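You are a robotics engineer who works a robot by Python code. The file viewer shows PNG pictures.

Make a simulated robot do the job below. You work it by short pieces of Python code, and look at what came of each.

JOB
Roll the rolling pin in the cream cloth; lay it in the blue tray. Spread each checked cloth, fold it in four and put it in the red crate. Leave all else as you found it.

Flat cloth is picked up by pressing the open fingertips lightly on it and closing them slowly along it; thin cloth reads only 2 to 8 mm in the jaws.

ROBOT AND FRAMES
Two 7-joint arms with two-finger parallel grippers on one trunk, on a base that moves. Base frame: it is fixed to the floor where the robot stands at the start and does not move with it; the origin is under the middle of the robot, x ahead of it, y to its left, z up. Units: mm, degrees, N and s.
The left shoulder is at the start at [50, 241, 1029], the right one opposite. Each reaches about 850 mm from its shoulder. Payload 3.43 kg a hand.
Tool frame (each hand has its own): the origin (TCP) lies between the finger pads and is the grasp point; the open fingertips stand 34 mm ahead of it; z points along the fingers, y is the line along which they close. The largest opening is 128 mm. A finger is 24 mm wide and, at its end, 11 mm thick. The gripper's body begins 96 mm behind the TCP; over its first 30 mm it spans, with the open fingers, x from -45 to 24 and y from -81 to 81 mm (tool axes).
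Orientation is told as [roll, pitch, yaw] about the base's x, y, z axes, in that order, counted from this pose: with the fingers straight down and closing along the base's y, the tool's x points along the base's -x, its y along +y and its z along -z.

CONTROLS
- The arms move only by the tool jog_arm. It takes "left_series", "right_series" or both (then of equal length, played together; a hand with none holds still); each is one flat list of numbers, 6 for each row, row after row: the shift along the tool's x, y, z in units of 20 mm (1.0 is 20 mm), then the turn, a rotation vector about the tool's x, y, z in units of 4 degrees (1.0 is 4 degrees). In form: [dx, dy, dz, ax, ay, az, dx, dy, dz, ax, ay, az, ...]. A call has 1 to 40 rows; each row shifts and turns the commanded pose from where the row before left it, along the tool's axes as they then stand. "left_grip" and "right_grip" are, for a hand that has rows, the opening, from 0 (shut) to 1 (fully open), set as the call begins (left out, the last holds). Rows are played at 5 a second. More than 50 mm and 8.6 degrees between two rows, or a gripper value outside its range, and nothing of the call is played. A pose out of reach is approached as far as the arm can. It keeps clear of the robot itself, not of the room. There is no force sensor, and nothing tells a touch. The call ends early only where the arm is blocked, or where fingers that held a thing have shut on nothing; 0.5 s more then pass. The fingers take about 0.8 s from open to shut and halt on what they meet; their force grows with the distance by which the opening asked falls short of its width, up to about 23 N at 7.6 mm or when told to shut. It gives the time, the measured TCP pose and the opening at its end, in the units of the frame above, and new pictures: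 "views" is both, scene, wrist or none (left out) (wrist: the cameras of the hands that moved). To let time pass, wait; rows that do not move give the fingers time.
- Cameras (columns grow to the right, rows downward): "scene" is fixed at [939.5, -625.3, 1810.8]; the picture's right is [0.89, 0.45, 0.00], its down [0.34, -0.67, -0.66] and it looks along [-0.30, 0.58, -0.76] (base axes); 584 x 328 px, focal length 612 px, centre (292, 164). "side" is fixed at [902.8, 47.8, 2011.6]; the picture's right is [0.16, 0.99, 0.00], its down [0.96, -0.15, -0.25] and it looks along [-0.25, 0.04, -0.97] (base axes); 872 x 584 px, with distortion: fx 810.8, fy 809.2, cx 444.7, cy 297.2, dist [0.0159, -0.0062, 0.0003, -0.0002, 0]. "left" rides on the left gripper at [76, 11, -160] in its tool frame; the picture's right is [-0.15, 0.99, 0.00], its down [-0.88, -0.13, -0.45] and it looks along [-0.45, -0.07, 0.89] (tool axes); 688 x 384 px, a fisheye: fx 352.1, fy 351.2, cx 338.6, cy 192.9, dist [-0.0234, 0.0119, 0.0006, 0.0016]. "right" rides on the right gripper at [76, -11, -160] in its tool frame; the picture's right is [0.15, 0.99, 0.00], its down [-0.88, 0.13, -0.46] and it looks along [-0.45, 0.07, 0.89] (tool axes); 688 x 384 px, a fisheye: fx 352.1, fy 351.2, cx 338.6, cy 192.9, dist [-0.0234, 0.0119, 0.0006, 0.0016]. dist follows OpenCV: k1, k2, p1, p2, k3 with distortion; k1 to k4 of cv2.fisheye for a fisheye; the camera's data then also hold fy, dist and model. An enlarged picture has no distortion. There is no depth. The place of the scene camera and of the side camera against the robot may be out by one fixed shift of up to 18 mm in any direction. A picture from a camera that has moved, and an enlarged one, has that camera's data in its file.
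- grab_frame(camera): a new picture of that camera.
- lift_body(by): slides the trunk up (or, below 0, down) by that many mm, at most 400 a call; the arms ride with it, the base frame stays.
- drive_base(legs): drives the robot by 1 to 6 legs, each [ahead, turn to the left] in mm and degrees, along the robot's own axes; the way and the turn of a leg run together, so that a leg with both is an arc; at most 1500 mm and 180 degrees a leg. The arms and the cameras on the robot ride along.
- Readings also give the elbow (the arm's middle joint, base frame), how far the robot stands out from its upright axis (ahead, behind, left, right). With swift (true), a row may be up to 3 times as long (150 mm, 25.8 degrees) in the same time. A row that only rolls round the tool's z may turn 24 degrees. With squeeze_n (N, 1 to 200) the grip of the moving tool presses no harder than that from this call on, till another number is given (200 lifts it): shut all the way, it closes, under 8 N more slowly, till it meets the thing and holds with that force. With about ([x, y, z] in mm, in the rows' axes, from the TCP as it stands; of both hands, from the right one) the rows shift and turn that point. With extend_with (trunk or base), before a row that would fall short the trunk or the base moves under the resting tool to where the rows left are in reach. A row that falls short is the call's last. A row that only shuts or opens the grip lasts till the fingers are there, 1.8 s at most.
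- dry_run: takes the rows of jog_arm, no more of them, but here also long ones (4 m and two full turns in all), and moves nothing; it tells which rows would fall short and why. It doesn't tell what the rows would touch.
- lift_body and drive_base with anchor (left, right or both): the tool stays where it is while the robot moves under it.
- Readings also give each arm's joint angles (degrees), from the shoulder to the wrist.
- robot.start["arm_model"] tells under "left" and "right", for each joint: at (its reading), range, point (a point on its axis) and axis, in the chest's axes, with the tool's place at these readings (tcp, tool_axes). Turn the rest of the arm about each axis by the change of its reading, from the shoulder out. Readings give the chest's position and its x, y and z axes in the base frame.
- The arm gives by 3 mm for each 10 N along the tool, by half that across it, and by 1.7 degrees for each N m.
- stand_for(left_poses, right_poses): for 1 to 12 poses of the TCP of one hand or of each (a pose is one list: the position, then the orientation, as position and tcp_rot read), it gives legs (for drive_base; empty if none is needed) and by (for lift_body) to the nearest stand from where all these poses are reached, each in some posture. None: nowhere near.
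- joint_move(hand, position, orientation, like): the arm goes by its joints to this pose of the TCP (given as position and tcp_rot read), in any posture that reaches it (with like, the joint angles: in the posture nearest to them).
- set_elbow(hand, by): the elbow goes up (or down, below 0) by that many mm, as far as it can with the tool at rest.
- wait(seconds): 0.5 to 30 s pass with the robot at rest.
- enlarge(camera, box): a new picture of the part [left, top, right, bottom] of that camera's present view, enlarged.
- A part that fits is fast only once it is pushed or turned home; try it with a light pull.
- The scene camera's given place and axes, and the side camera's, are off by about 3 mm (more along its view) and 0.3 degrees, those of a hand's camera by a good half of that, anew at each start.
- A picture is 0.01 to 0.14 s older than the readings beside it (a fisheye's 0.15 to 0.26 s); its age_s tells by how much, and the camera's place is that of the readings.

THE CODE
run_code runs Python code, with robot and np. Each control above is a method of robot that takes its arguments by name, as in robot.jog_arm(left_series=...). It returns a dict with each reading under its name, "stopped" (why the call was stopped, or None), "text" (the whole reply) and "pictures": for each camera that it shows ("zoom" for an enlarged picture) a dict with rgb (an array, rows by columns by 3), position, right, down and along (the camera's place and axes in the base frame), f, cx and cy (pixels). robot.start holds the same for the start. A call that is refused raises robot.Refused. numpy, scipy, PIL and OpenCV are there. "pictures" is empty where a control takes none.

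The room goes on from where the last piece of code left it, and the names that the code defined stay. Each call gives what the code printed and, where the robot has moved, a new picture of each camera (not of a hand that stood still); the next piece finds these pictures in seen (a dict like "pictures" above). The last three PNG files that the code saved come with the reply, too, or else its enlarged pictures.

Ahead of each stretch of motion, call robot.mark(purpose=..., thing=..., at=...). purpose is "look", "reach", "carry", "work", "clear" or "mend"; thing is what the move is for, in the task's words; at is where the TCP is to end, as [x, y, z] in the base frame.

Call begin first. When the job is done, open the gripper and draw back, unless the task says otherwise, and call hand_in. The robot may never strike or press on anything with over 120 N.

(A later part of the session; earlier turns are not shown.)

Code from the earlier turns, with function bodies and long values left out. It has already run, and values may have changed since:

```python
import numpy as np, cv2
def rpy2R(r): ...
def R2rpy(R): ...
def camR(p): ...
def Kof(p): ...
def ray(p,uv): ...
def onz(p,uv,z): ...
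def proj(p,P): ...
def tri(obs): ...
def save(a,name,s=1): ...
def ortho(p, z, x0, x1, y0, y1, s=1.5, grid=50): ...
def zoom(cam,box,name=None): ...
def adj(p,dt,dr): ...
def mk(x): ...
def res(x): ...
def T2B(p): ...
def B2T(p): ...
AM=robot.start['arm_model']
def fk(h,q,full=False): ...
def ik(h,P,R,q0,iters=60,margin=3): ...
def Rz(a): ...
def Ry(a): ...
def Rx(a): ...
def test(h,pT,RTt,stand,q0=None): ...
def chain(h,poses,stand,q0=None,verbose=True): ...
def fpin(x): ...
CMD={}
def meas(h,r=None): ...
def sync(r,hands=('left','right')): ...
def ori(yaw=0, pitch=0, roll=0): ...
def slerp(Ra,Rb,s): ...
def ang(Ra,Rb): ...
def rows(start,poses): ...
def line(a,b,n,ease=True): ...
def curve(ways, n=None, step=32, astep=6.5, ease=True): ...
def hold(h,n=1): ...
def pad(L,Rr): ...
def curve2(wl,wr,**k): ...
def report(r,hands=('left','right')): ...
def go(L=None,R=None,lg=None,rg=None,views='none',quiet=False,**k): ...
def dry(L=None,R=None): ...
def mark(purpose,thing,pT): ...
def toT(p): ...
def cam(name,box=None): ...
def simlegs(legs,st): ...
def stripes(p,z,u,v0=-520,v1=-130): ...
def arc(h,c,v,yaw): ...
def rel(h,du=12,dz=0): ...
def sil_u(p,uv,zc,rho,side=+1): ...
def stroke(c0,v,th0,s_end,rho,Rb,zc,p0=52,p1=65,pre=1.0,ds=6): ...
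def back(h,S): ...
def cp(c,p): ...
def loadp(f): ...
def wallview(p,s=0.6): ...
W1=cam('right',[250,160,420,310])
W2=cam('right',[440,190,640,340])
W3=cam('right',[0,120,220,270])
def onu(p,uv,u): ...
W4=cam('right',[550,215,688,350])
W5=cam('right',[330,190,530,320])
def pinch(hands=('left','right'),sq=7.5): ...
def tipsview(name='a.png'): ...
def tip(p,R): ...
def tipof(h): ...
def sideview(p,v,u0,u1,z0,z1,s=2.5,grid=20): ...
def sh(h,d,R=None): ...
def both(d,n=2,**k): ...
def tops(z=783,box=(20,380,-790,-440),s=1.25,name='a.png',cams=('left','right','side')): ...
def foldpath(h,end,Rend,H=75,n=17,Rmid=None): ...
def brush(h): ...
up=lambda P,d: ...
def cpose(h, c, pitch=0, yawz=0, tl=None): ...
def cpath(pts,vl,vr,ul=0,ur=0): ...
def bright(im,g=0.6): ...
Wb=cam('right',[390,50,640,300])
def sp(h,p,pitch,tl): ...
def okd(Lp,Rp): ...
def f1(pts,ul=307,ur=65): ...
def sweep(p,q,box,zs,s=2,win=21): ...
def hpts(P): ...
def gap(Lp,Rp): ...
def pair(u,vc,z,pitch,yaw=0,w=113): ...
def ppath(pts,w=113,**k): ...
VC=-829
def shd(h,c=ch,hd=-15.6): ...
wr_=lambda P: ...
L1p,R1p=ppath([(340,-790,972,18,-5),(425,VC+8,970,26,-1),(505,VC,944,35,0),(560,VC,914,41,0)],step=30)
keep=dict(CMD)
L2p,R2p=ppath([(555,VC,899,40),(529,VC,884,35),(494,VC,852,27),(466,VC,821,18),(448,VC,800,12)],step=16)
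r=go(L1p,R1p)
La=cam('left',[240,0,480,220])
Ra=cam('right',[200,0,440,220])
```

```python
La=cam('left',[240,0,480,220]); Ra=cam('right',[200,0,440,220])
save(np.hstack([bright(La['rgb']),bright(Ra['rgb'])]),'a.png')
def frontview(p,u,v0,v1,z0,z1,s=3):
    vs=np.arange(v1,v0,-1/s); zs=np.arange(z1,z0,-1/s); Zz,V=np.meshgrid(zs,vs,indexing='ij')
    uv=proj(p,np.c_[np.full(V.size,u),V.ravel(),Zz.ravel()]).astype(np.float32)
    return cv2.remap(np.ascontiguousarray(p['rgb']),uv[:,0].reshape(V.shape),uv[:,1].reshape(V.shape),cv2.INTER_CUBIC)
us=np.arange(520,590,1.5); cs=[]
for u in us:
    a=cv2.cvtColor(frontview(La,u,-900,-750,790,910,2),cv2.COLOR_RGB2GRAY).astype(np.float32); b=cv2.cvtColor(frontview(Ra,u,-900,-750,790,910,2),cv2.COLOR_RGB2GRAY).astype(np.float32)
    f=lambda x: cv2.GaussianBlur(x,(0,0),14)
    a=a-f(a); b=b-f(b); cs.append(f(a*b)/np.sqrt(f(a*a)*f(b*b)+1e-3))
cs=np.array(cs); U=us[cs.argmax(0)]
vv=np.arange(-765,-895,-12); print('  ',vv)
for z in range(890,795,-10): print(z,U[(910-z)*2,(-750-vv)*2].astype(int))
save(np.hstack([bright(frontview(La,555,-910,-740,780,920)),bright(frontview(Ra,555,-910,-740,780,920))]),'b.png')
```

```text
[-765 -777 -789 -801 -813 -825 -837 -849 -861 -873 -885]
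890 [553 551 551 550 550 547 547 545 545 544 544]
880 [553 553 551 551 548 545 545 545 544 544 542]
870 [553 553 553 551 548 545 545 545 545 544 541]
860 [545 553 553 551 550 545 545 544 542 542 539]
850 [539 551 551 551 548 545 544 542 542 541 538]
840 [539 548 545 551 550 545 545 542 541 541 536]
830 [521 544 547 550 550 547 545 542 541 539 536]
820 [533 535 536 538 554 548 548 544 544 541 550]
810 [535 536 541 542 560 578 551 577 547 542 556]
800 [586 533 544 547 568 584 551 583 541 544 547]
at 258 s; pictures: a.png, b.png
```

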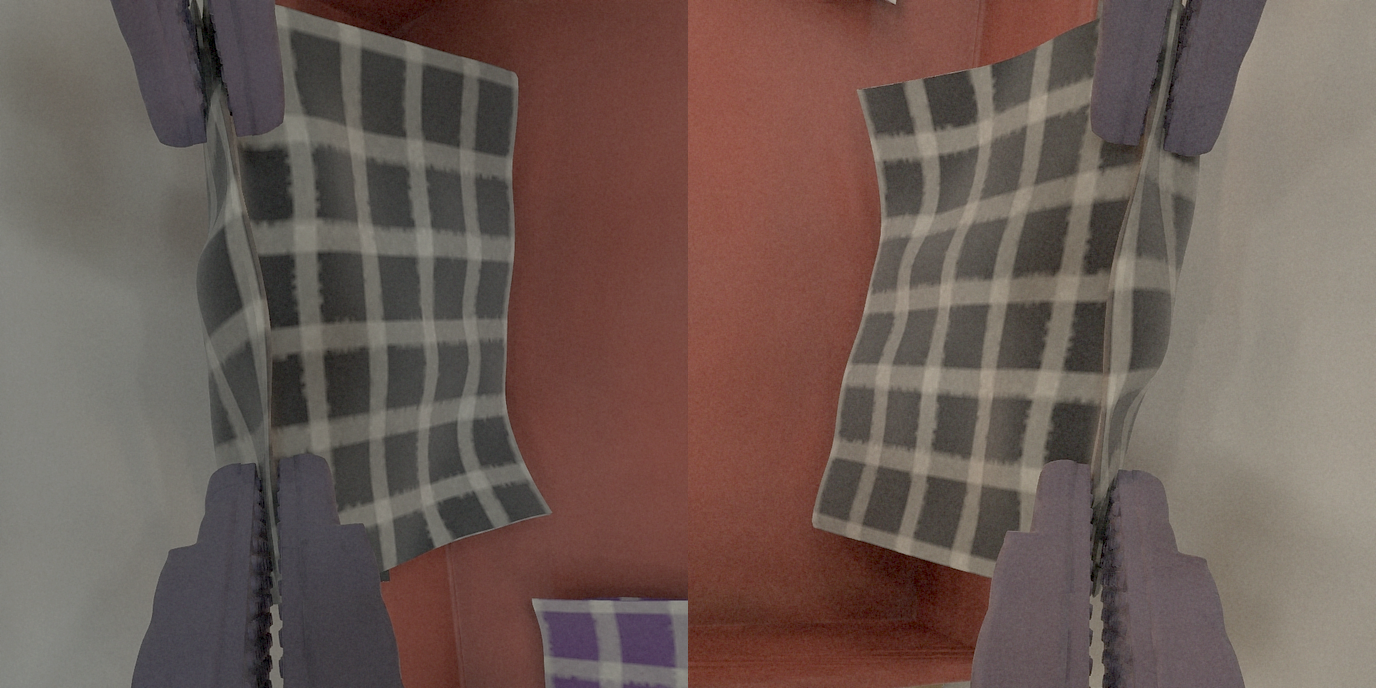

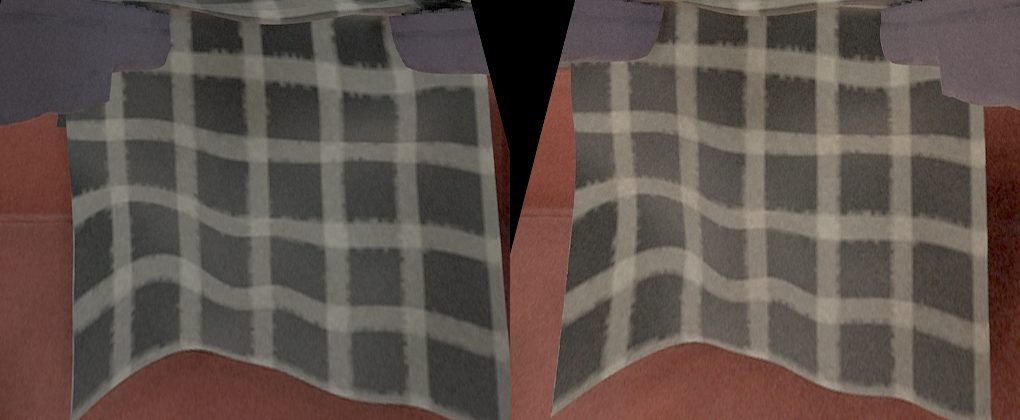

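```python
P=[pair(u,VC,z,p) for u,z,p in [(565,908,42.5),(570,900,44),(571,897,44),(571,896,44),(571,896,44),(551,888.5,41),(521,875,35),(492,852,27.5),(468,824,19.5),(453,806,14),(448,800,12)]]
L2p=[p[0] for p in P]; R2p=[p[1] for p in P]
if okd(L2p,R2p):
    r=go(L2p,R2p)
    La=cam('left'); Ra=cam('right')
    save(np.hstack([bright(cam('left',[130,0,400,240])['rgb']),bright(cam('right',[290,0,560,240])['rgb'])]),'a.png')
```

```text
every row is in reach
left T [ 440.5 -773.8  835.6] err [-0.  -0.4  0.3] aerr 0.1 w 4.1 q [88, 5, -98, 47, -84, 62, -40]
right T [ 440.1 -884.3  835.6] err [-0.4  0.3  0.3] aerr 0.1 w 4.9 q [83, 10, -79, 32, -86, 74, -84]
t 260.3 stopped None chest [-204.2 -657.5 1100.3]
at 261 s; pictures: scene, right, left, side, a.png
```

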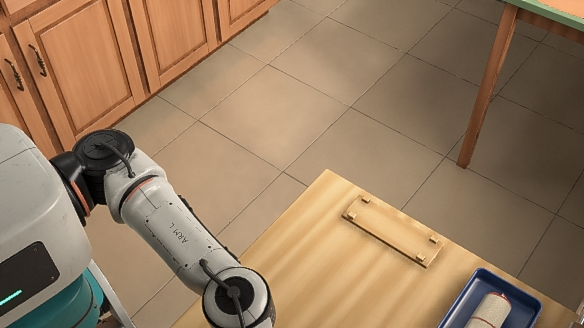

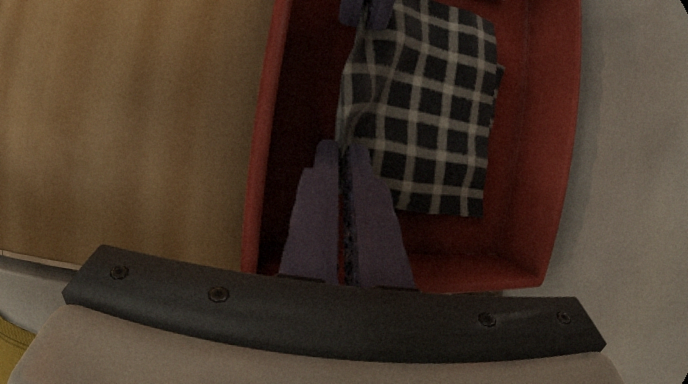

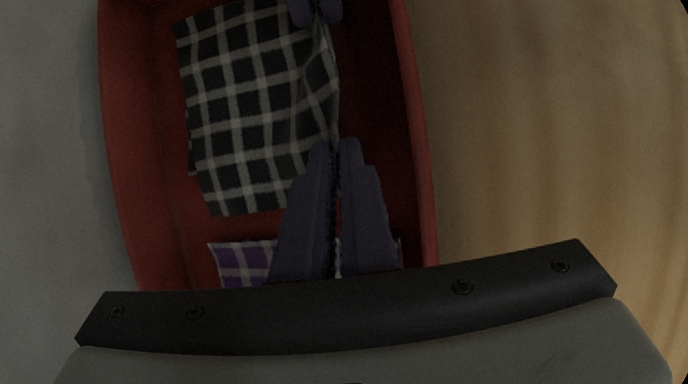

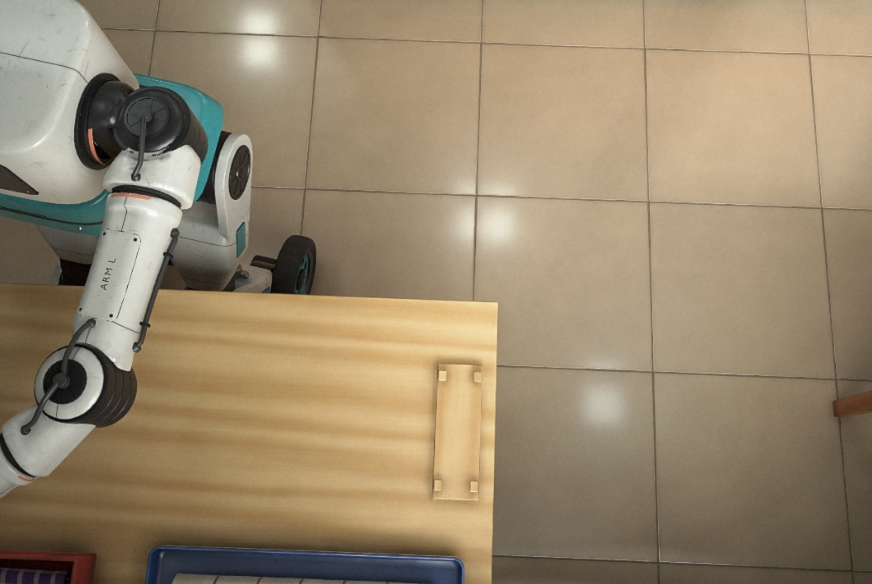

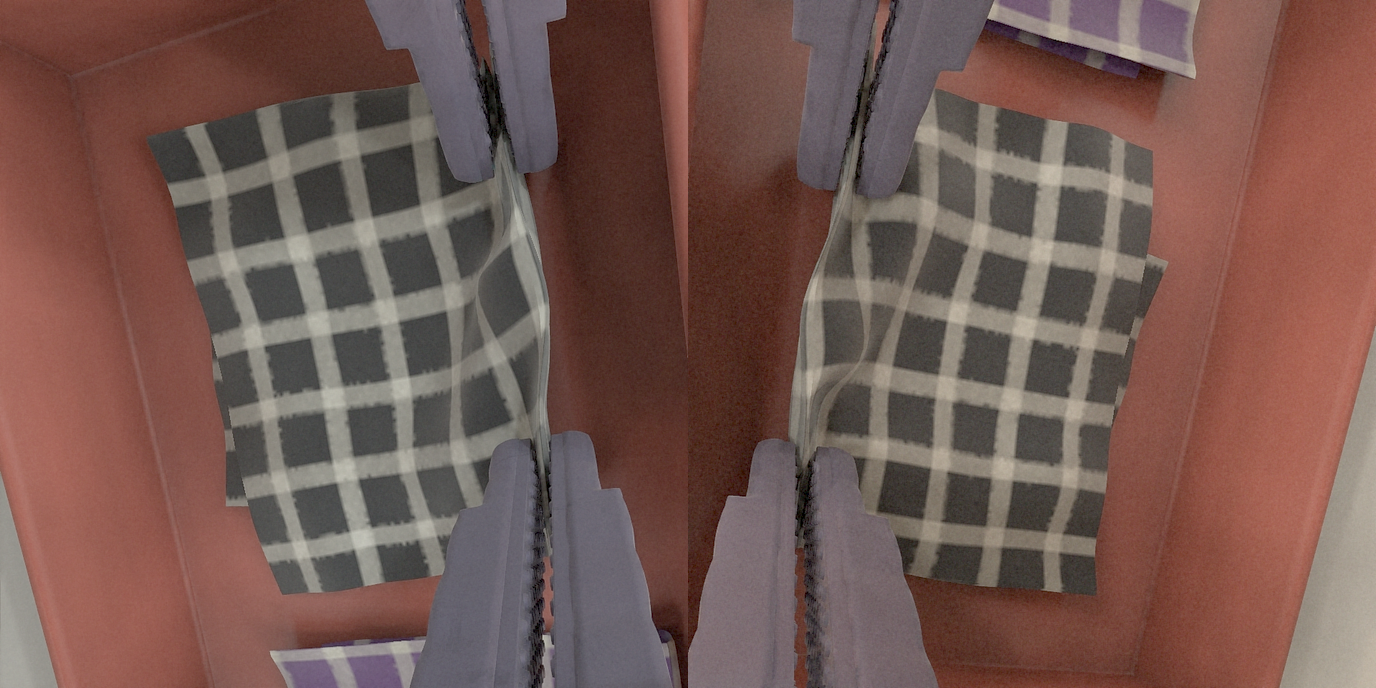

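```python
mark('clear','black checked cloth',pair(436,VC,880,10)[0][0])
P=[pair(u,VC,z,p) for u,z,p in [(446.5,800.5,11.5),(445,801,11),(444,801.5,10.5)]]
r=go([p[0] for p in P],[p[1] for p in P],lg=25,rg=25,squeeze_n=200,quiet=True)
P=[pair(u,VC,z,p,w=w) for u,z,p,w in [(443,812,10,114),(441,835,9,118),(438,862,10,124),(435,882,12,130)]]
r=go([p[0] for p in P],[p[1] for p in P])
La=cam('left',[170,0,400,230]); Ra=cam('right',[290,0,520,230])
save(np.hstack([bright(La['rgb']),bright(Ra['rgb'])]),'a.png')
save(np.hstack([bright(ortho(La,797,400,600,-930,-720,s=3,grid=50)),bright(ortho(Ra,797,400,600,-930,-720,s=3,grid=50))]),'b.png')
```

```text
left T [ 427.4 -764.6  917.6] err [-0.1  0.3  0.3] aerr 0.1 w 25.1 q [97, 10, -95, 56, -82, 68, -36]
right T [ 427.3 -894.   916.9] err [-0.2 -0.9 -0.4] aerr 0.1 w 24.8 q [90, 16, -78, 42, -85, 81, -77]
t 262.8 stopped None chest [-204.1 -657.5 1100.2]
at 263 s; pictures: scene, right, left, side, a.png, b.png
```

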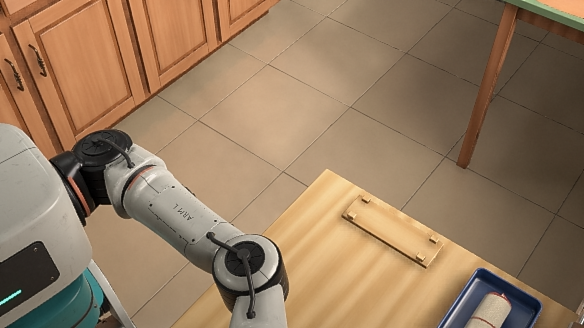

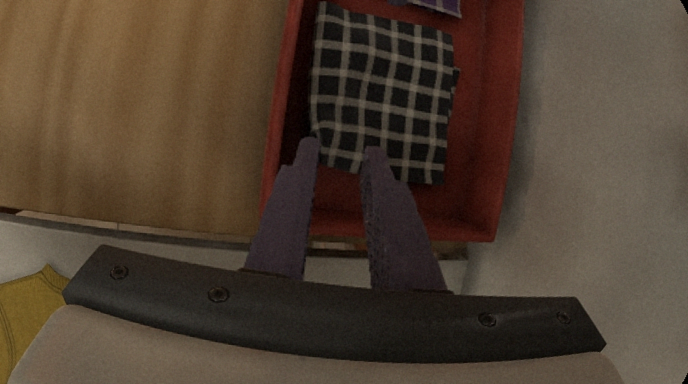

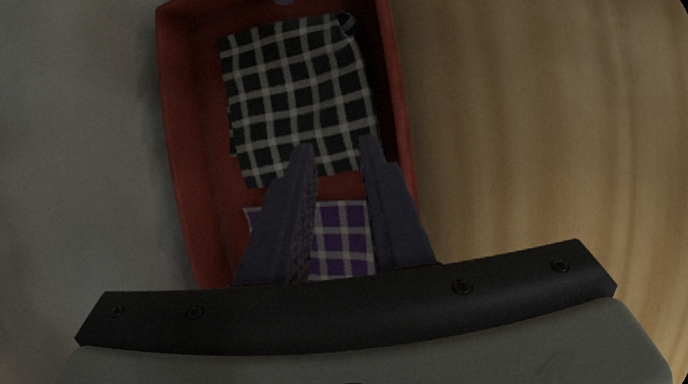

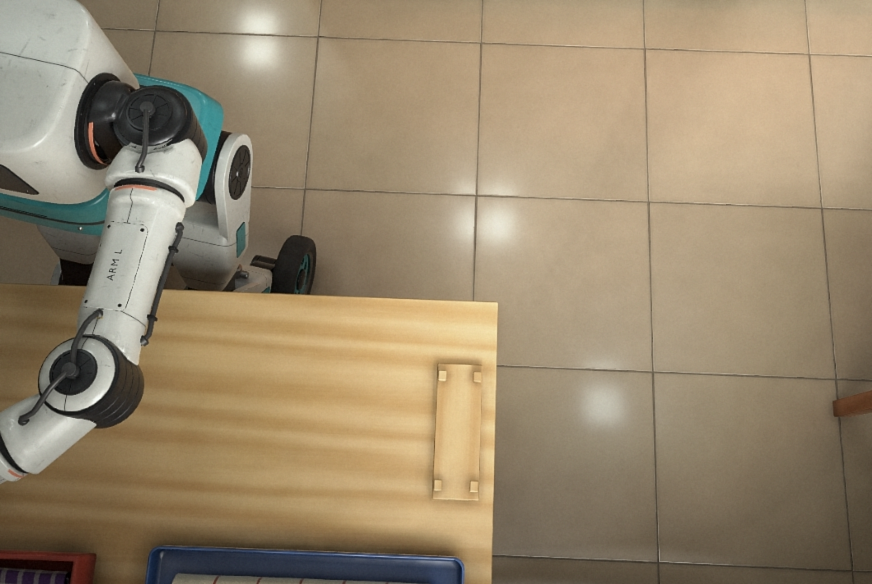

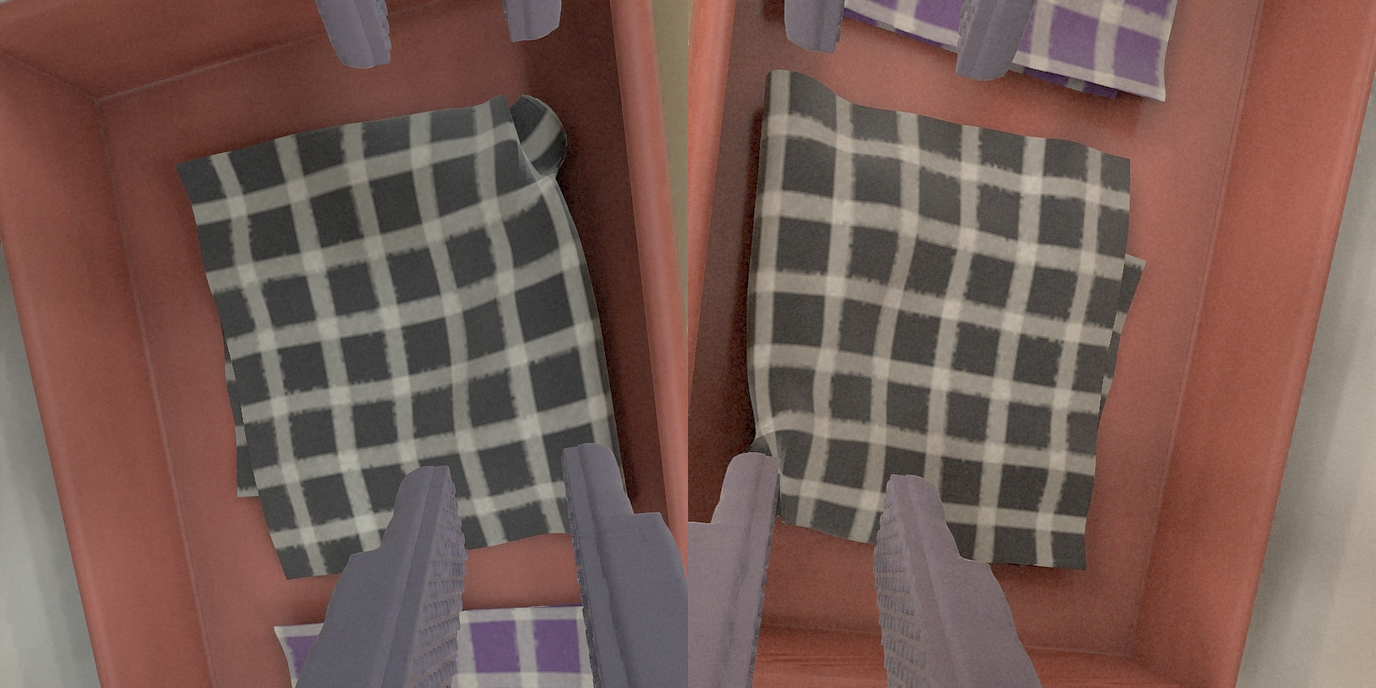

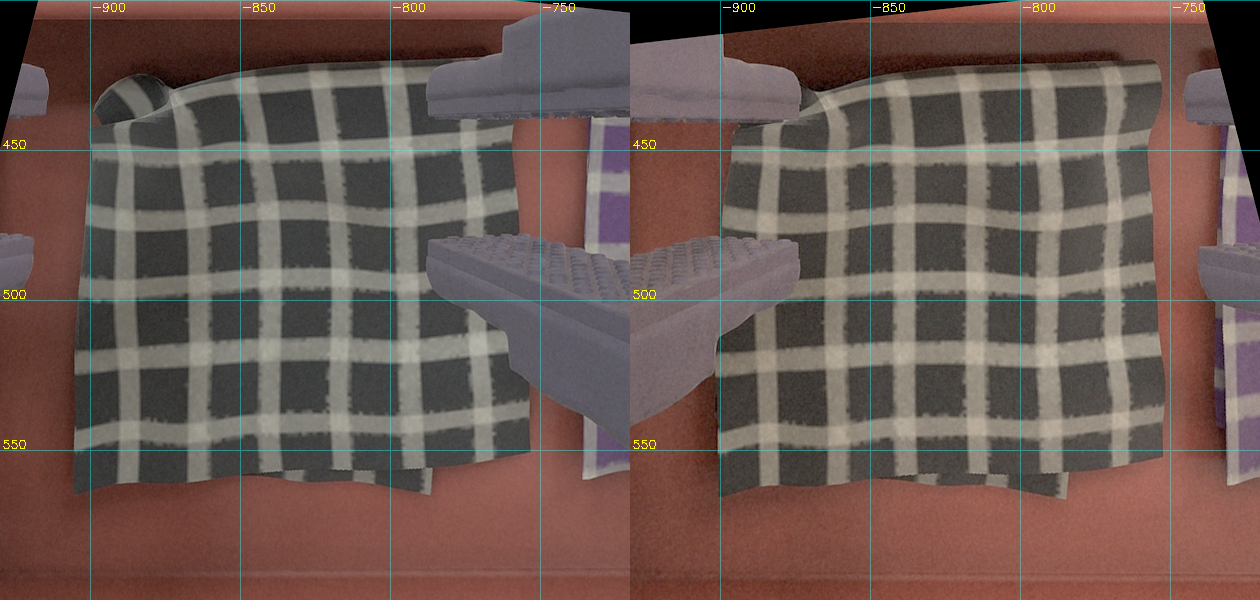

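```python
for n in ['W1','W2','W3','W4','W5','Wb']:
    p=globals()[n]; print(n,type(p), p['rgb'].shape if isinstance(p,dict) else None, np.round(p['position']) if isinstance(p,dict) else None)
save(np.hstack([bright(W1['rgb']),bright(W2['rgb'])]),'a.png')
save(np.hstack([bright(W4['rgb']),bright(W5['rgb'])]),'b.png')
save(np.hstack([bright(W3['rgb']),bright(Wb['rgb'])]),'c.png')
```

```text
W1 <class 'dict'> (688, 688, 3) [  85. -656.  989.]
W2 <class 'dict'> (688, 688, 3) [  85. -656.  989.]
W3 <class 'dict'> (688, 688, 3) [  85. -656.  989.]
W4 <class 'dict'> (688, 688, 3) [  97. -895.  990.]
W5 <class 'dict'> (688, 688, 3) [  97. -895.  990.]
Wb <class 'dict'> (688, 688, 3) [  36. -687. 1297.]
at 263 s; pictures: a.png, b.png, c.png
```

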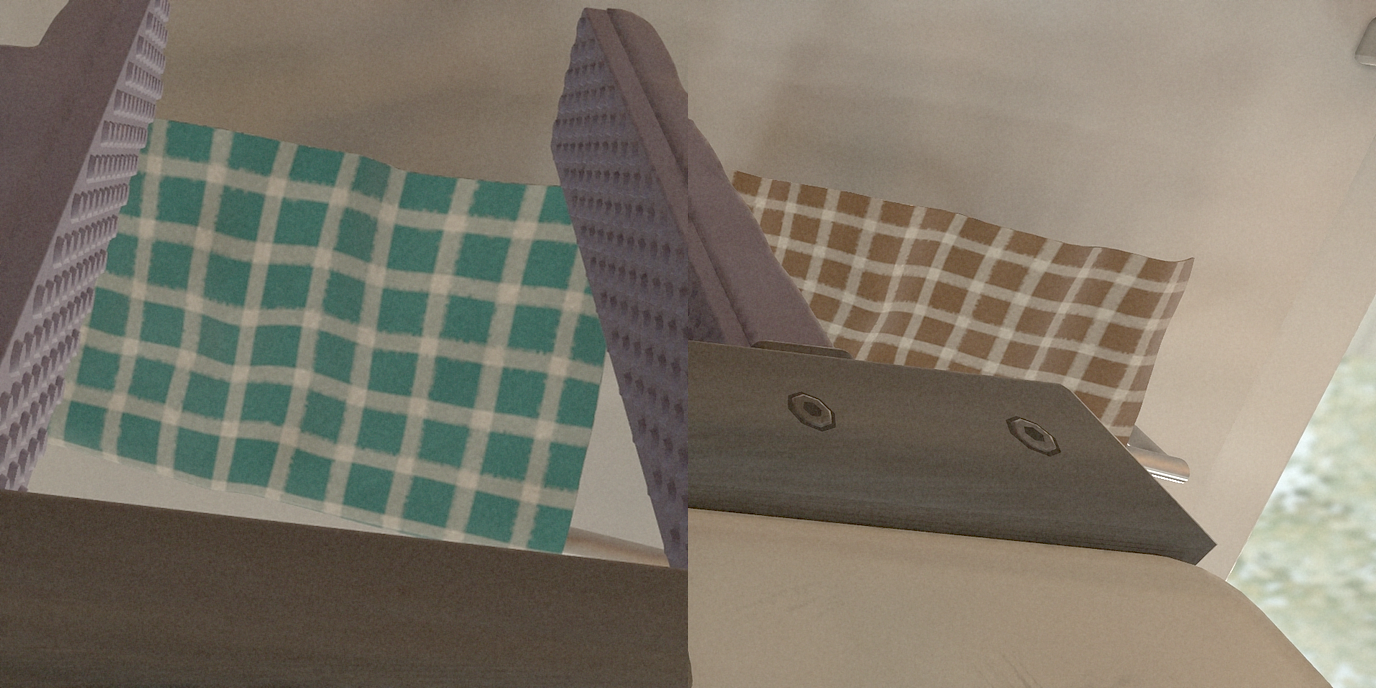

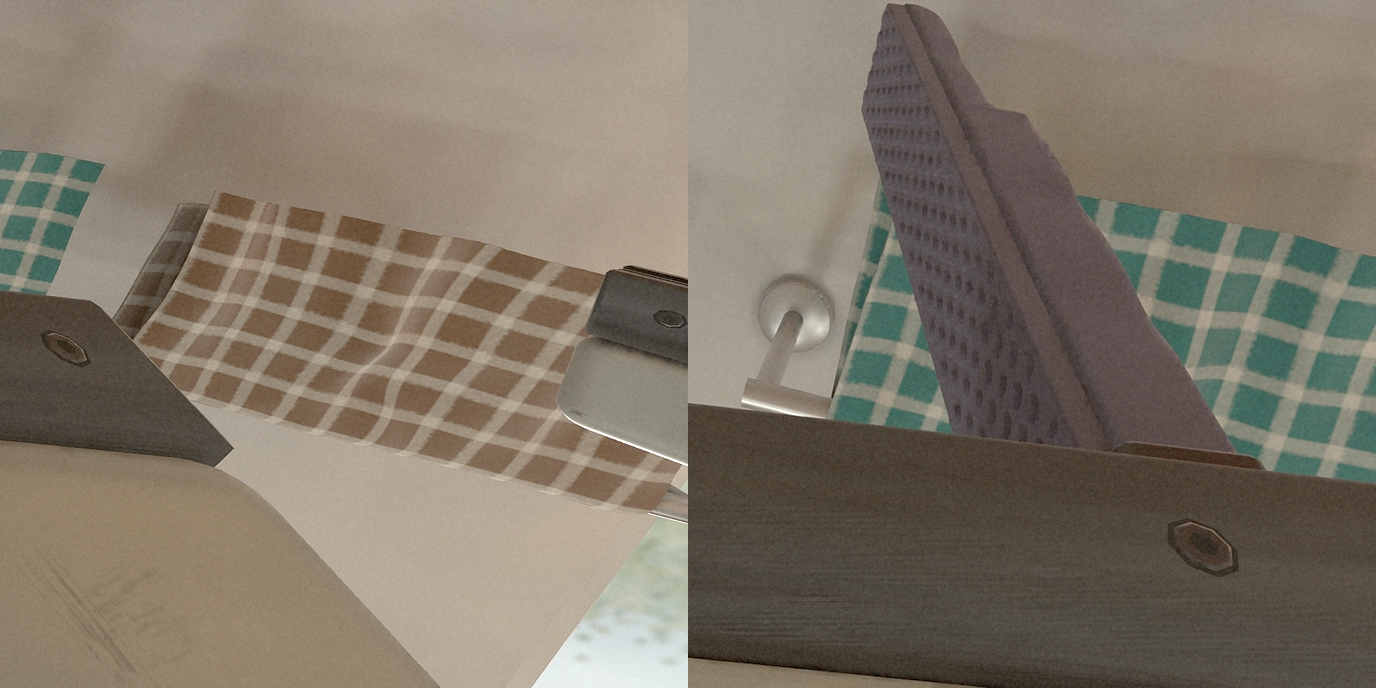

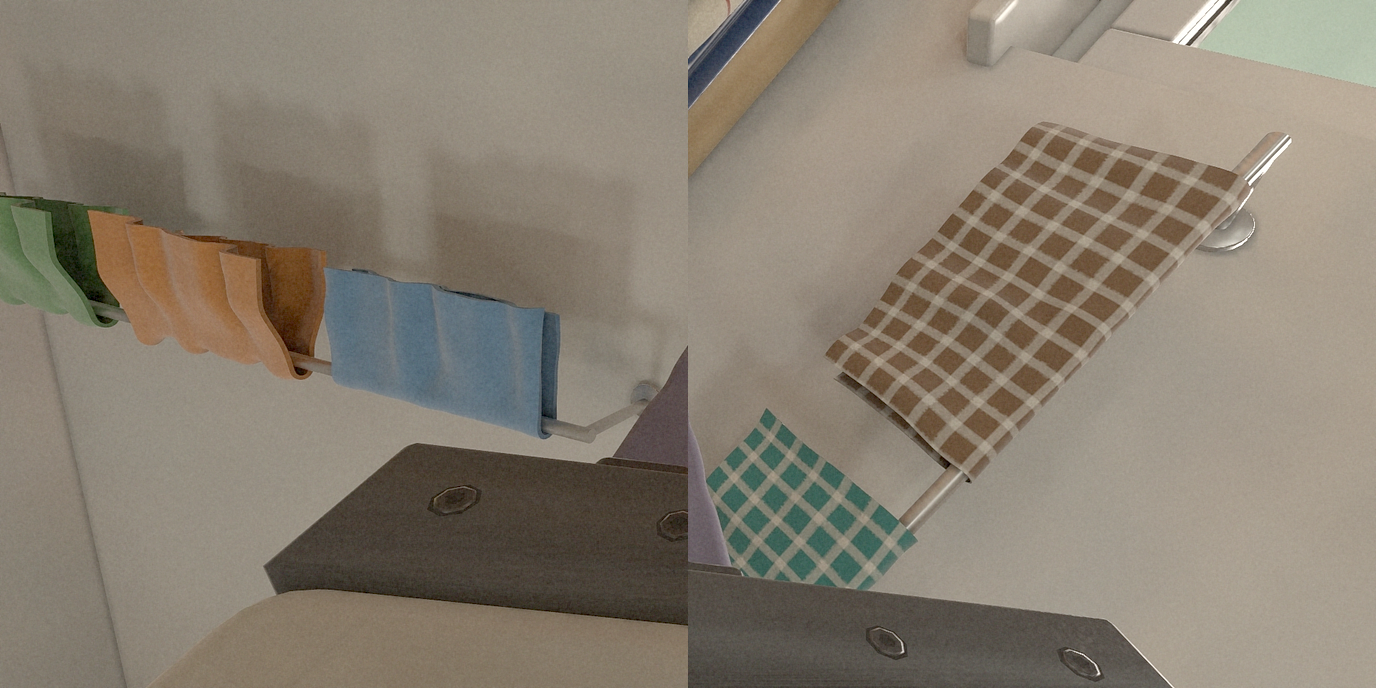

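```python
def fv(p,u,v0,v1,z0,z1,s=3,grid=True):
    im=bright(frontview(p,u,v0,v1,z0,z1,s)).copy()
    if grid:
        for v in range(int(np.ceil(v0/50)*50),int(v1),50): x=int((v1-v)*s); cv2.line(im,(x,0),(x,14),(0,255,255),1); cv2.putText(im,str(v),(x+2,12),0,0.4,(255,255,0),1)
        for z in range(int(np.ceil(z0/20)*20),int(z1),20): y=int((z1-z)*s); cv2.line(im,(0,y),(14,y),(0,255,255),1); cv2.putText(im,str(z),(16,y+4),0,0.4,(255,255,0),1)
    return im
save(np.vstack([fv(W2,520,-610,-290,1070,1250,4),fv(W4,520,-610,-290,1070,1250,4)]),'a.png')
save(fv(Wb,520,-680,-290,1070,1250,3.3),'b.png')
save(np.vstack([fv(W1,520,-930,-610,1070,1250,4),fv(W5,520,-930,-610,1070,1250,4)]),'c.png')
```

```text
at 263 s; pictures: a.png, b.png, c.png
```

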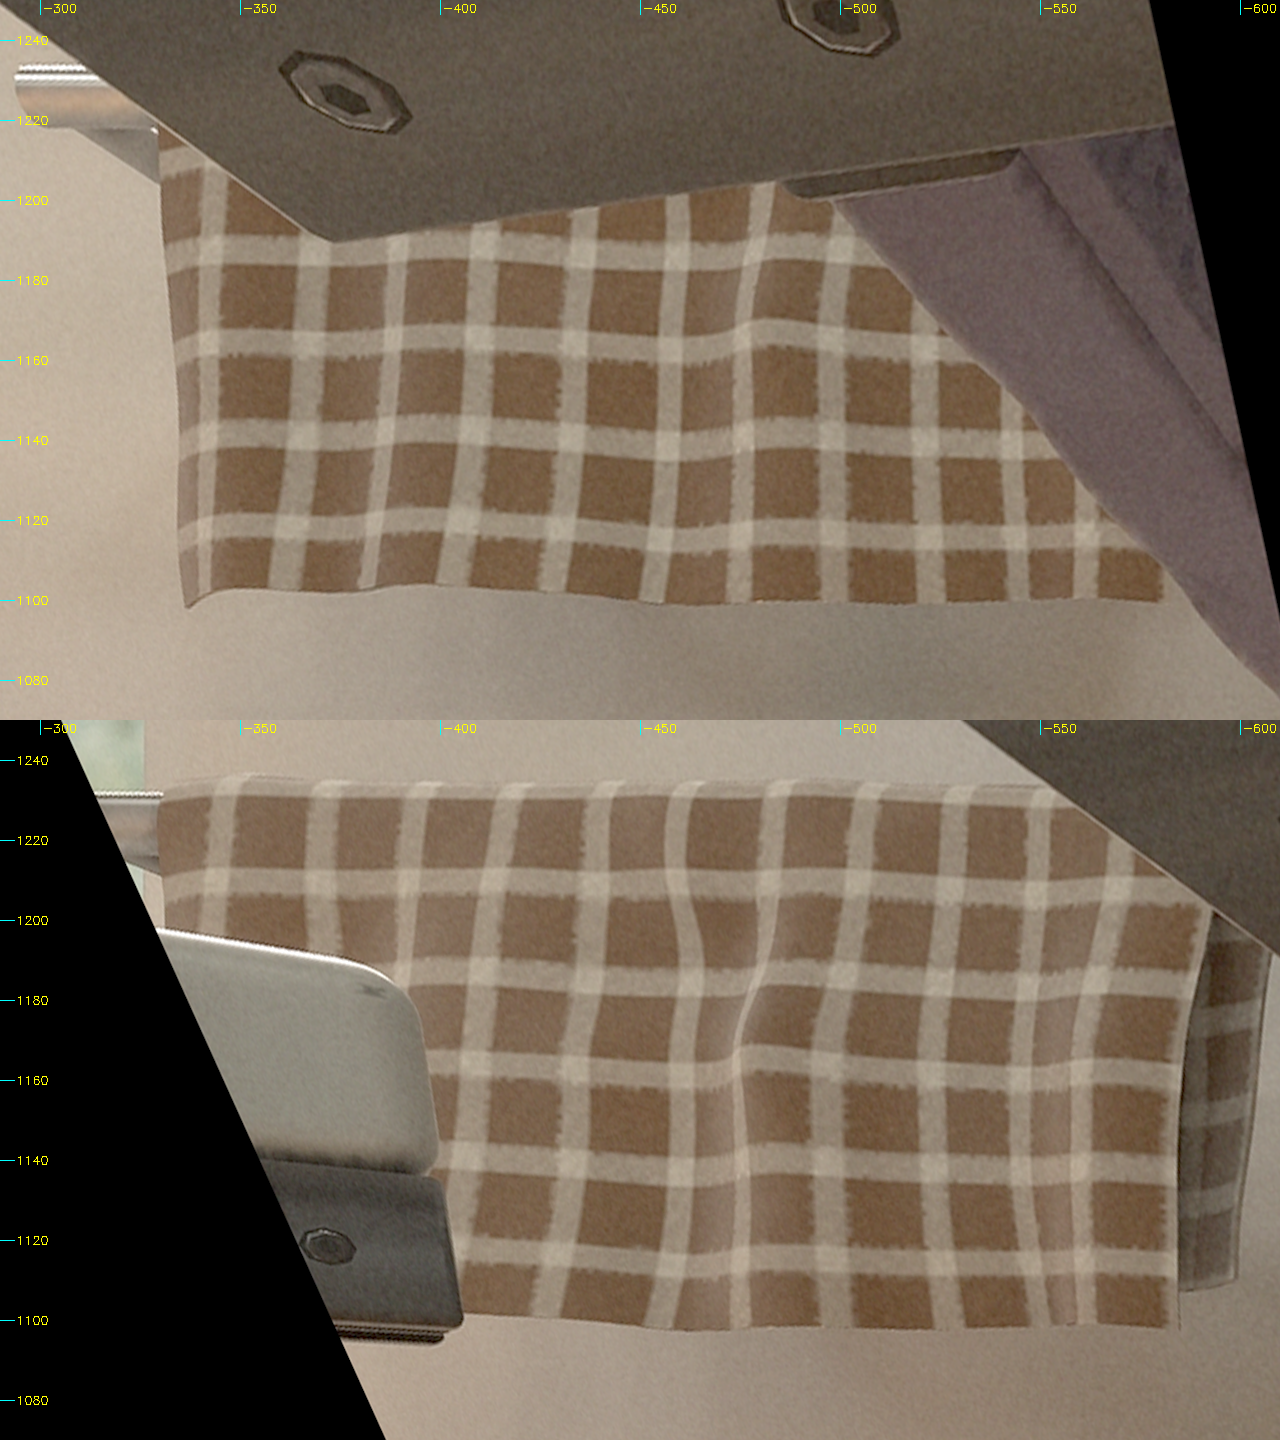

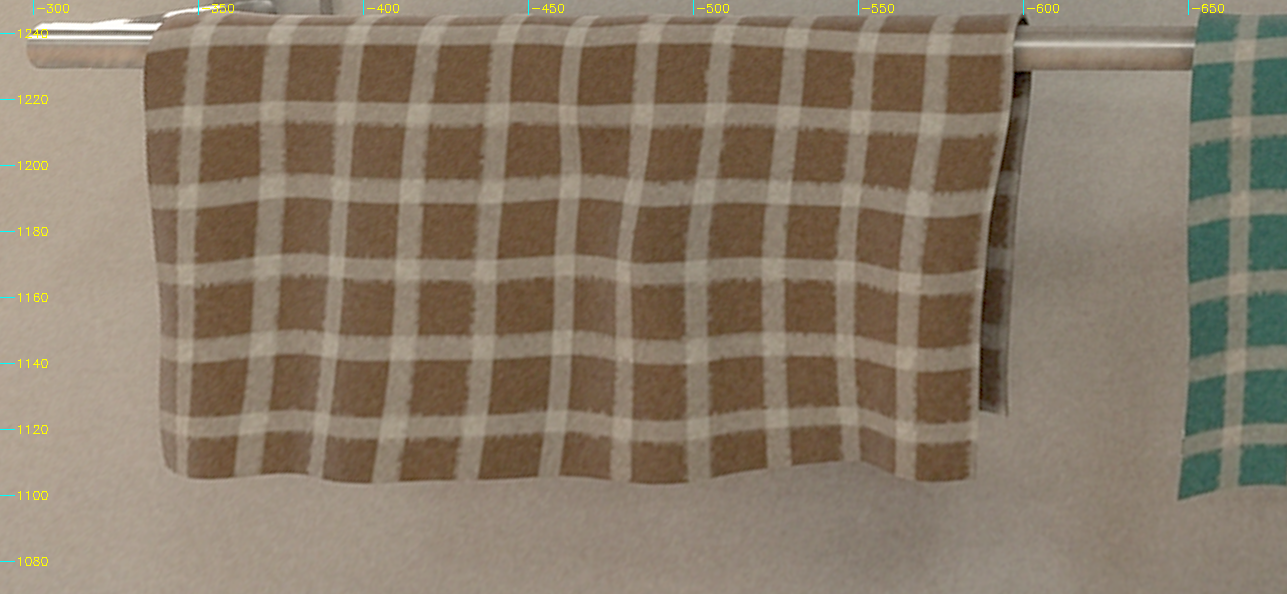

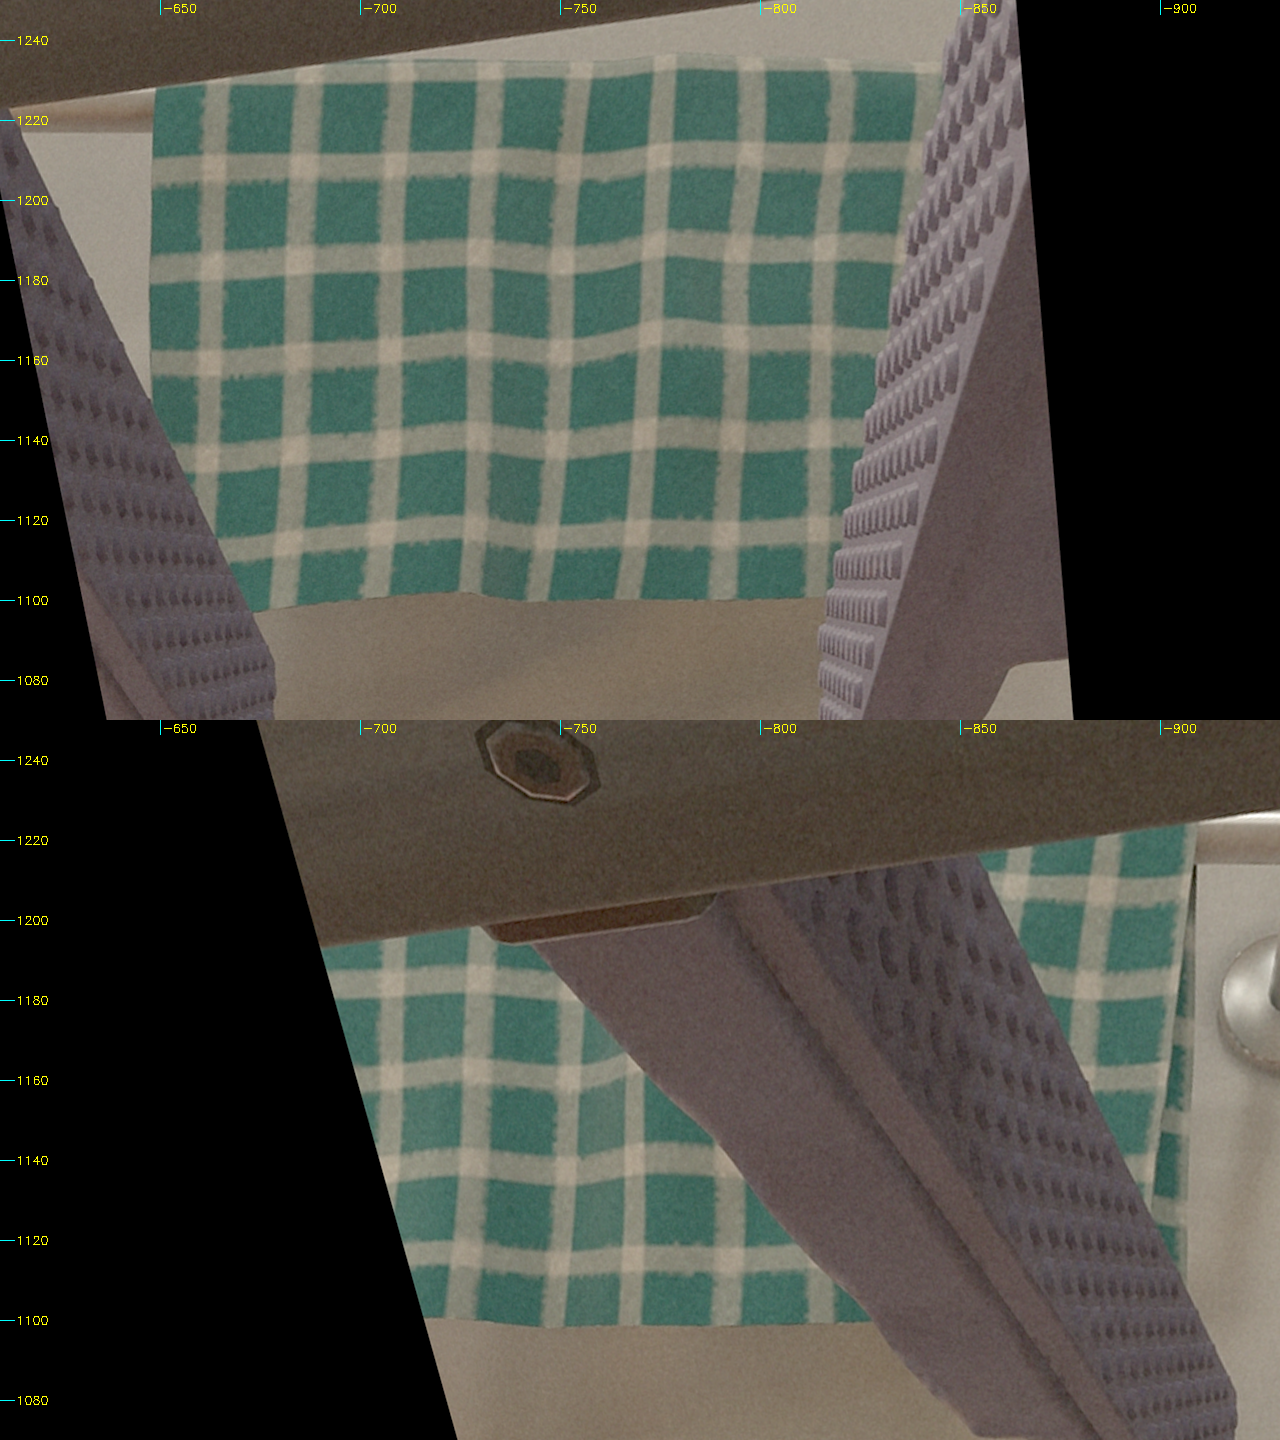

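```python
def spp(u,z,pitch,vl,vr,tl=20): return sp('left',(u,vl,z),pitch,tl),sp('right',(u,vr,z),pitch,tl)
def sppath(pts,start=None,**k):
    P=[spp(*p) for p in pts]; s=start or (CMD['left'],CMD['right'])
    return curve2([s[0]]+[p[0] for p in P],[s[1]]+[p[1] for p in P],**k)
A1=sppath([(410,930,42,-720,-890,19),(405,1000,80,-680,-886,20),(430,1050,115,-664,-884,20)],astep=6.5)
A2=sppath([(478,1075,133,-662,-884,18),(524,1116,135,-662,-884,18)],start=(A1[0][-1],A1[1][-1]),astep=6.5)
print(len(A1[0]),len(A2[0]),gap(*A1))
d=dry(A1[0]+A2[0],A1[1]+A2[1])
print(AM['left'] if isinstance(AM,dict) else AM)
```

```text
17 5 [38, 51, 65, 79, 92, 102, 112, 121, 129, 136, 141, 145, 148, 150, 152, 153, 154]
left hand would fall short: row 10, 11, 12, 13, 14, 15, 16, 17, 18, 19, 20, 21, 22 (row 10: joint 5 at its end (1 is at the shoulder); short by 4.0 mm and 3.0 degrees; another posture of the arm reaches the last pose; with extend_with the robot looks for a place from which the rows are in reach)
{'at': [131.65, 43.42, -103.39, 104.15, -57.37, 98.33, -120.44], 'range': [[-66.0, 170.0], [-23.0, 147.0], [-147.0, 147.0], [2.0, 144.0], [-164.0, 164.0], [-115.0, 115.0], [-172.0, 172.0]], 'point': [[50.0, 176.7, 0.0], [50.0, 241.1, 0.0], [100.5, 305.1, 44.9], [231.3, 440.1, 155.0], [293.1, 368.1, 179.7], [395.3, 194.0, 209.3], [395.4, 194.1, 154.3]], 'axis': [[0.0, -1.0, 0.0], [-0.6645, 0.0, 0.7472], [-0.5427, -0.6874, -0.4826], [0.5276, 0.1681, -0.8327], [-0.501, 0.8532, -0.1451], [0.8622, 0.5065, 0.001], [-0.001, -0.0004, 1.0]], 'slides': [False, False, False, False, False, False, False], 'tcp': [395.6, 194.1, -26.7], 'tool_axes': [[-1.0, 0.0001, -0.001], [0.0001, 1.0, 0.0004], [0.001, 0.0004, -1.0]]}
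at 263 s; pictures: scene, side
```

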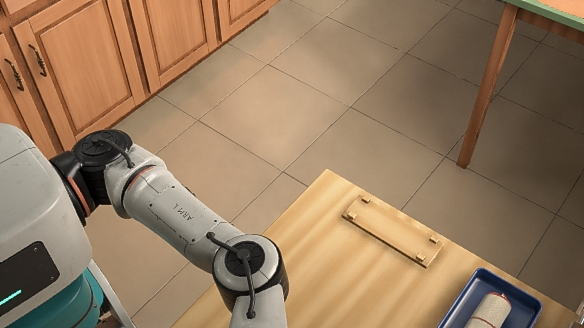

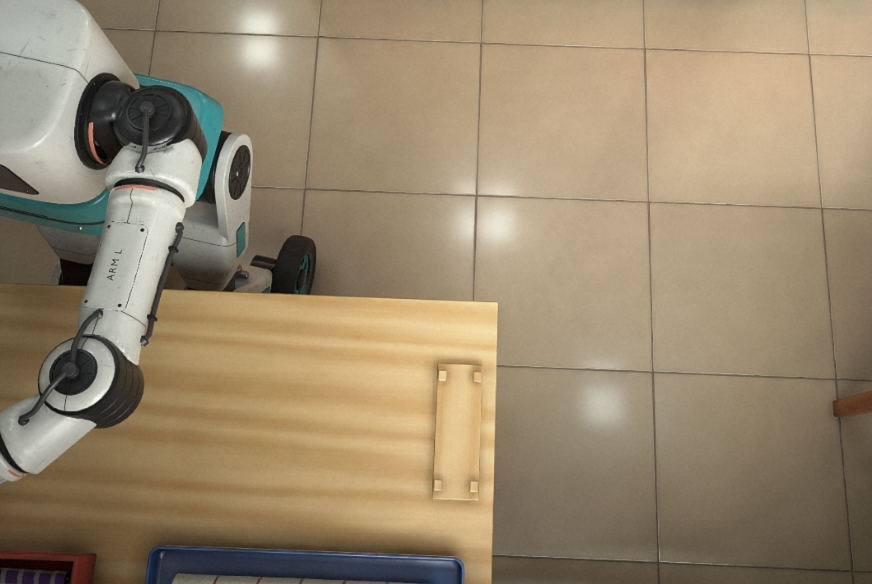

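```python
import io,contextlib
def qdry(L=None,R=None):
    with contextlib.redirect_stdout(io.StringIO()):
        try: d=dry(L,R)
        except robot.Refused as e: return 'refused '+str(e)
    return d['text']
for tlm in (10,20,28,34,40,46,54):
    A=sppath([(410,930,42,-720,-890,(19+tlm)/2),(405,1000,80,-680,-886,tlm),(430,1050,115,-664,-884,tlm),(478,1075,133,-662,-884,25),(524,1116,135,-662,-884,25)],astep=7)
    print(tlm,len(A[0]),'L:',qdry(A[0],None)[:170]); print('     R:',qdry(None,A[1])[:170])
```

```text
10 21 L: left hand would fall short: row 13, 14, 15, 16, 17, 18, 19, 20, 21 (row 13: joint 3, 5 at its end (1 is at the shoulder); short by 9.0 mm and 7.0 degrees; another posture
     R: every row is in reach
20 20 L: left hand would fall short: row 10, 11, 12, 13, 14, 15, 16, 17, 18, 19, 20 (row 10: joint 3, 5 at its end (1 is at the shoulder); short by 8.0 mm and 6.0 degrees; another
     R: every row is in reach
28 20 L: left hand would fall short: row 9, 10, 11, 12, 13, 14, 15, 16, 17, 18, 19, 20 (row 9: joint 5 at its end (1 is at the shoulder); short by 4.0 mm and 3.0 degrees; another 
     R: every row is in reach
34 21 L: every row is in reach
     R: every row is in reach
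40 21 L: every row is in reach
     R: right hand would fall short: row 15, 16, 17, 18, 19, 20, 21 (row 15: joint 7 at its end (1 is at the shoulder); short by 6.0 mm and 4.0 degrees; another posture of the ar
46 22 L: every row is in reach
     R: right hand would fall short: row 15, 16, 17, 18, 19, 20, 21, 22 (row 15: joint 7 at its end (1 is at the shoulder); short by 4.0 mm and 3.0 degrees; another posture of th
54 24 L: every row is in reach
     R: right hand would fall short: row 16, 17, 18, 19, 20, 21, 22, 23, 24 (row 16: joint 7 at its end (1 is at the shoulder); short by 8.0 mm and 6.0 degrees; another posture o
at 263 s; pictures: scene, side
```

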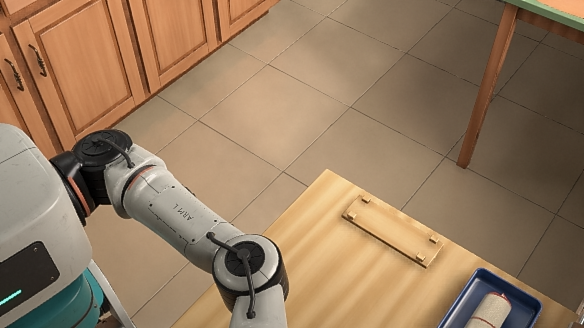

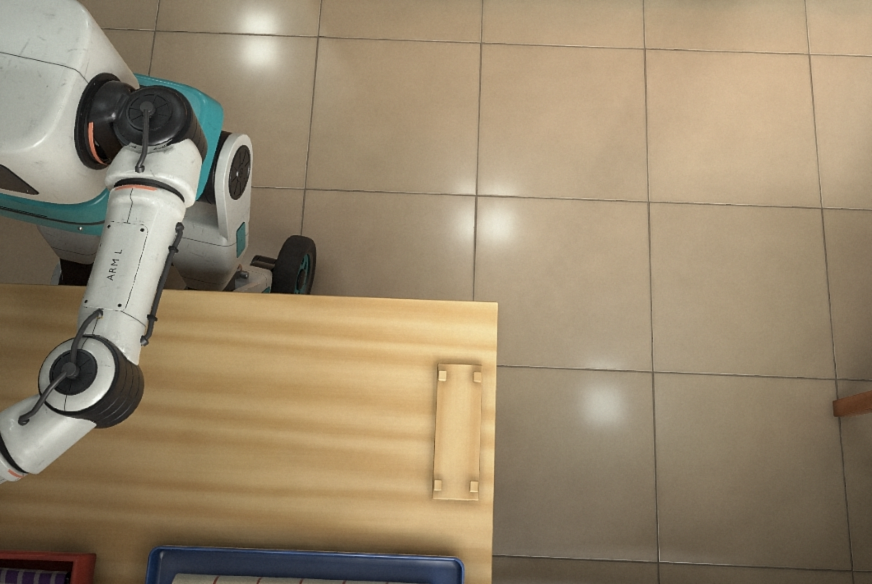

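```python
def spp(u,z,pitch,vl,vr,tl=20,tr=None): return sp('left',(u,vl,z),pitch,tl),sp('right',(u,vr,z),pitch,tl if tr is None else tr)
up=[(410,930,42,-725,-890,32,19),(405,1000,80,-690,-886,44,20),(430,1050,112,-668,-884,40,22)]
gr=[(478,1075,130,-662,-884,32,24),(524,1116,135,-662,-884,30,25)]
back=[(450,1125,112,-662,-884,38,22),(370,1135,80,-662,-884,44,20),(295,1125,45,-662,-884,36,20),(320,1068,18,-662,-884,28,22)]
A=sppath(up+gr,astep=7.5); B=sppath(back,start=(A[0][-1],A[1][-1]),astep=7.5)
print(len(A[0]),len(B[0]))
print(qdry(A[0]+B[0],A[1]+B[1]) if len(A[0]+B[0])<=40 else 'long')
A1=sppath(up,astep=6.5); print(len(A1[0]),gap(*A1))
hp=np.vstack([hpts(P) for P in A1[0]+A1[1]]); print('max u of hands above z1080',hp[hp[:,2]>1080][:,0].max(),'min z',hp[:,2].min())
```

```text
19 17
every row is in reach
17 [42, 60, 80, 101, 122, 141, 156, 171, 184, 189, 194, 199, 204, 207, 211, 213, 216]
max u of hands above z1080 459.01043399997496 min z 879.3732930275685
at 263 s; pictures: scene, side
```

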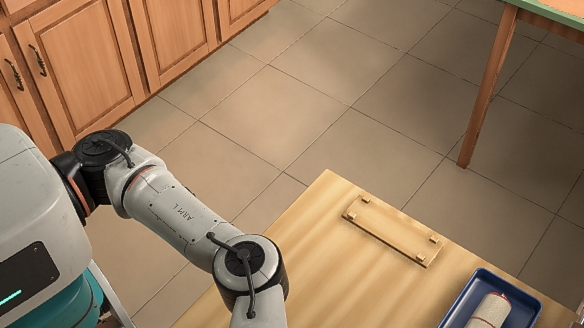

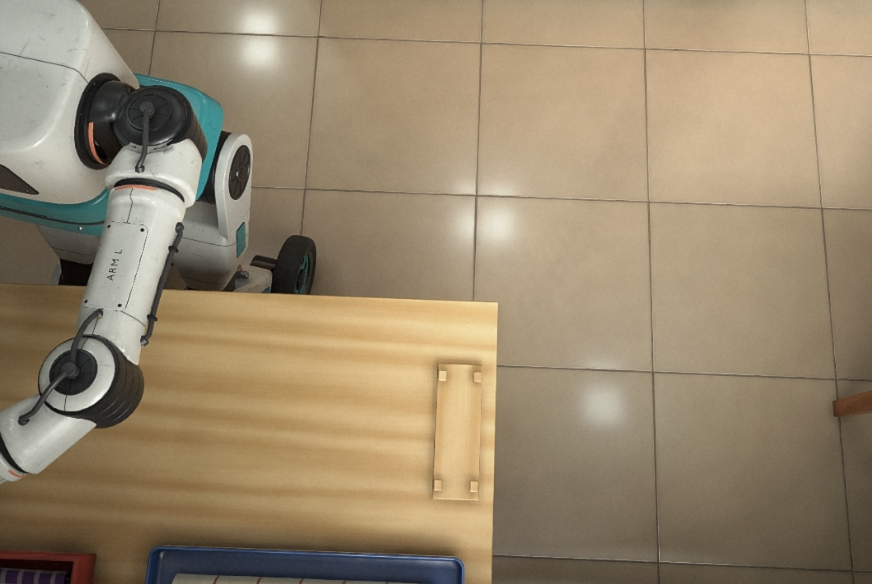

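```python
def elb(r): 
    return {h:np.round(B2T(np.array(r[h+'_elbow'],float))) for h in ('left','right')}
print(elb(r))
A1=sppath([(410,930,42,-725,-890,32,19),(405,1000,80,-690,-886,44,20),(412,1030,96,-678,-885,43,21)],astep=6.5)
mark('reach','teal checked cloth: front corners on the rail',sp('left',(524,-662,1116),135,30)[0])
r=go(*A1,lg=32,rg=32)
print(elb(r))
```

```text
{'left': array([ 197., -453., 1134.]), 'right': array([   87., -1024.,  1102.])}
left T [ 387.  -655.7 1027.3] err [-0.3 -0.9 -0.1] aerr 0.2 w 32.1 q [29, 40, -32, 119, -164, 25, -60]
right T [ 380.2 -897.7 1026.6] err [-0.3 -0.5 -0.1] aerr 0.1 w 31.9 q [34, 41, -36, 110, -164, 18, -56]
t 266.7 stopped None chest [-204.2 -657.6 1099.8]
{'left': array([  55., -269.,  892.]), 'right': array([  -88., -1123.,   911.])}
at 267 s; pictures: scene, right, left, side
```

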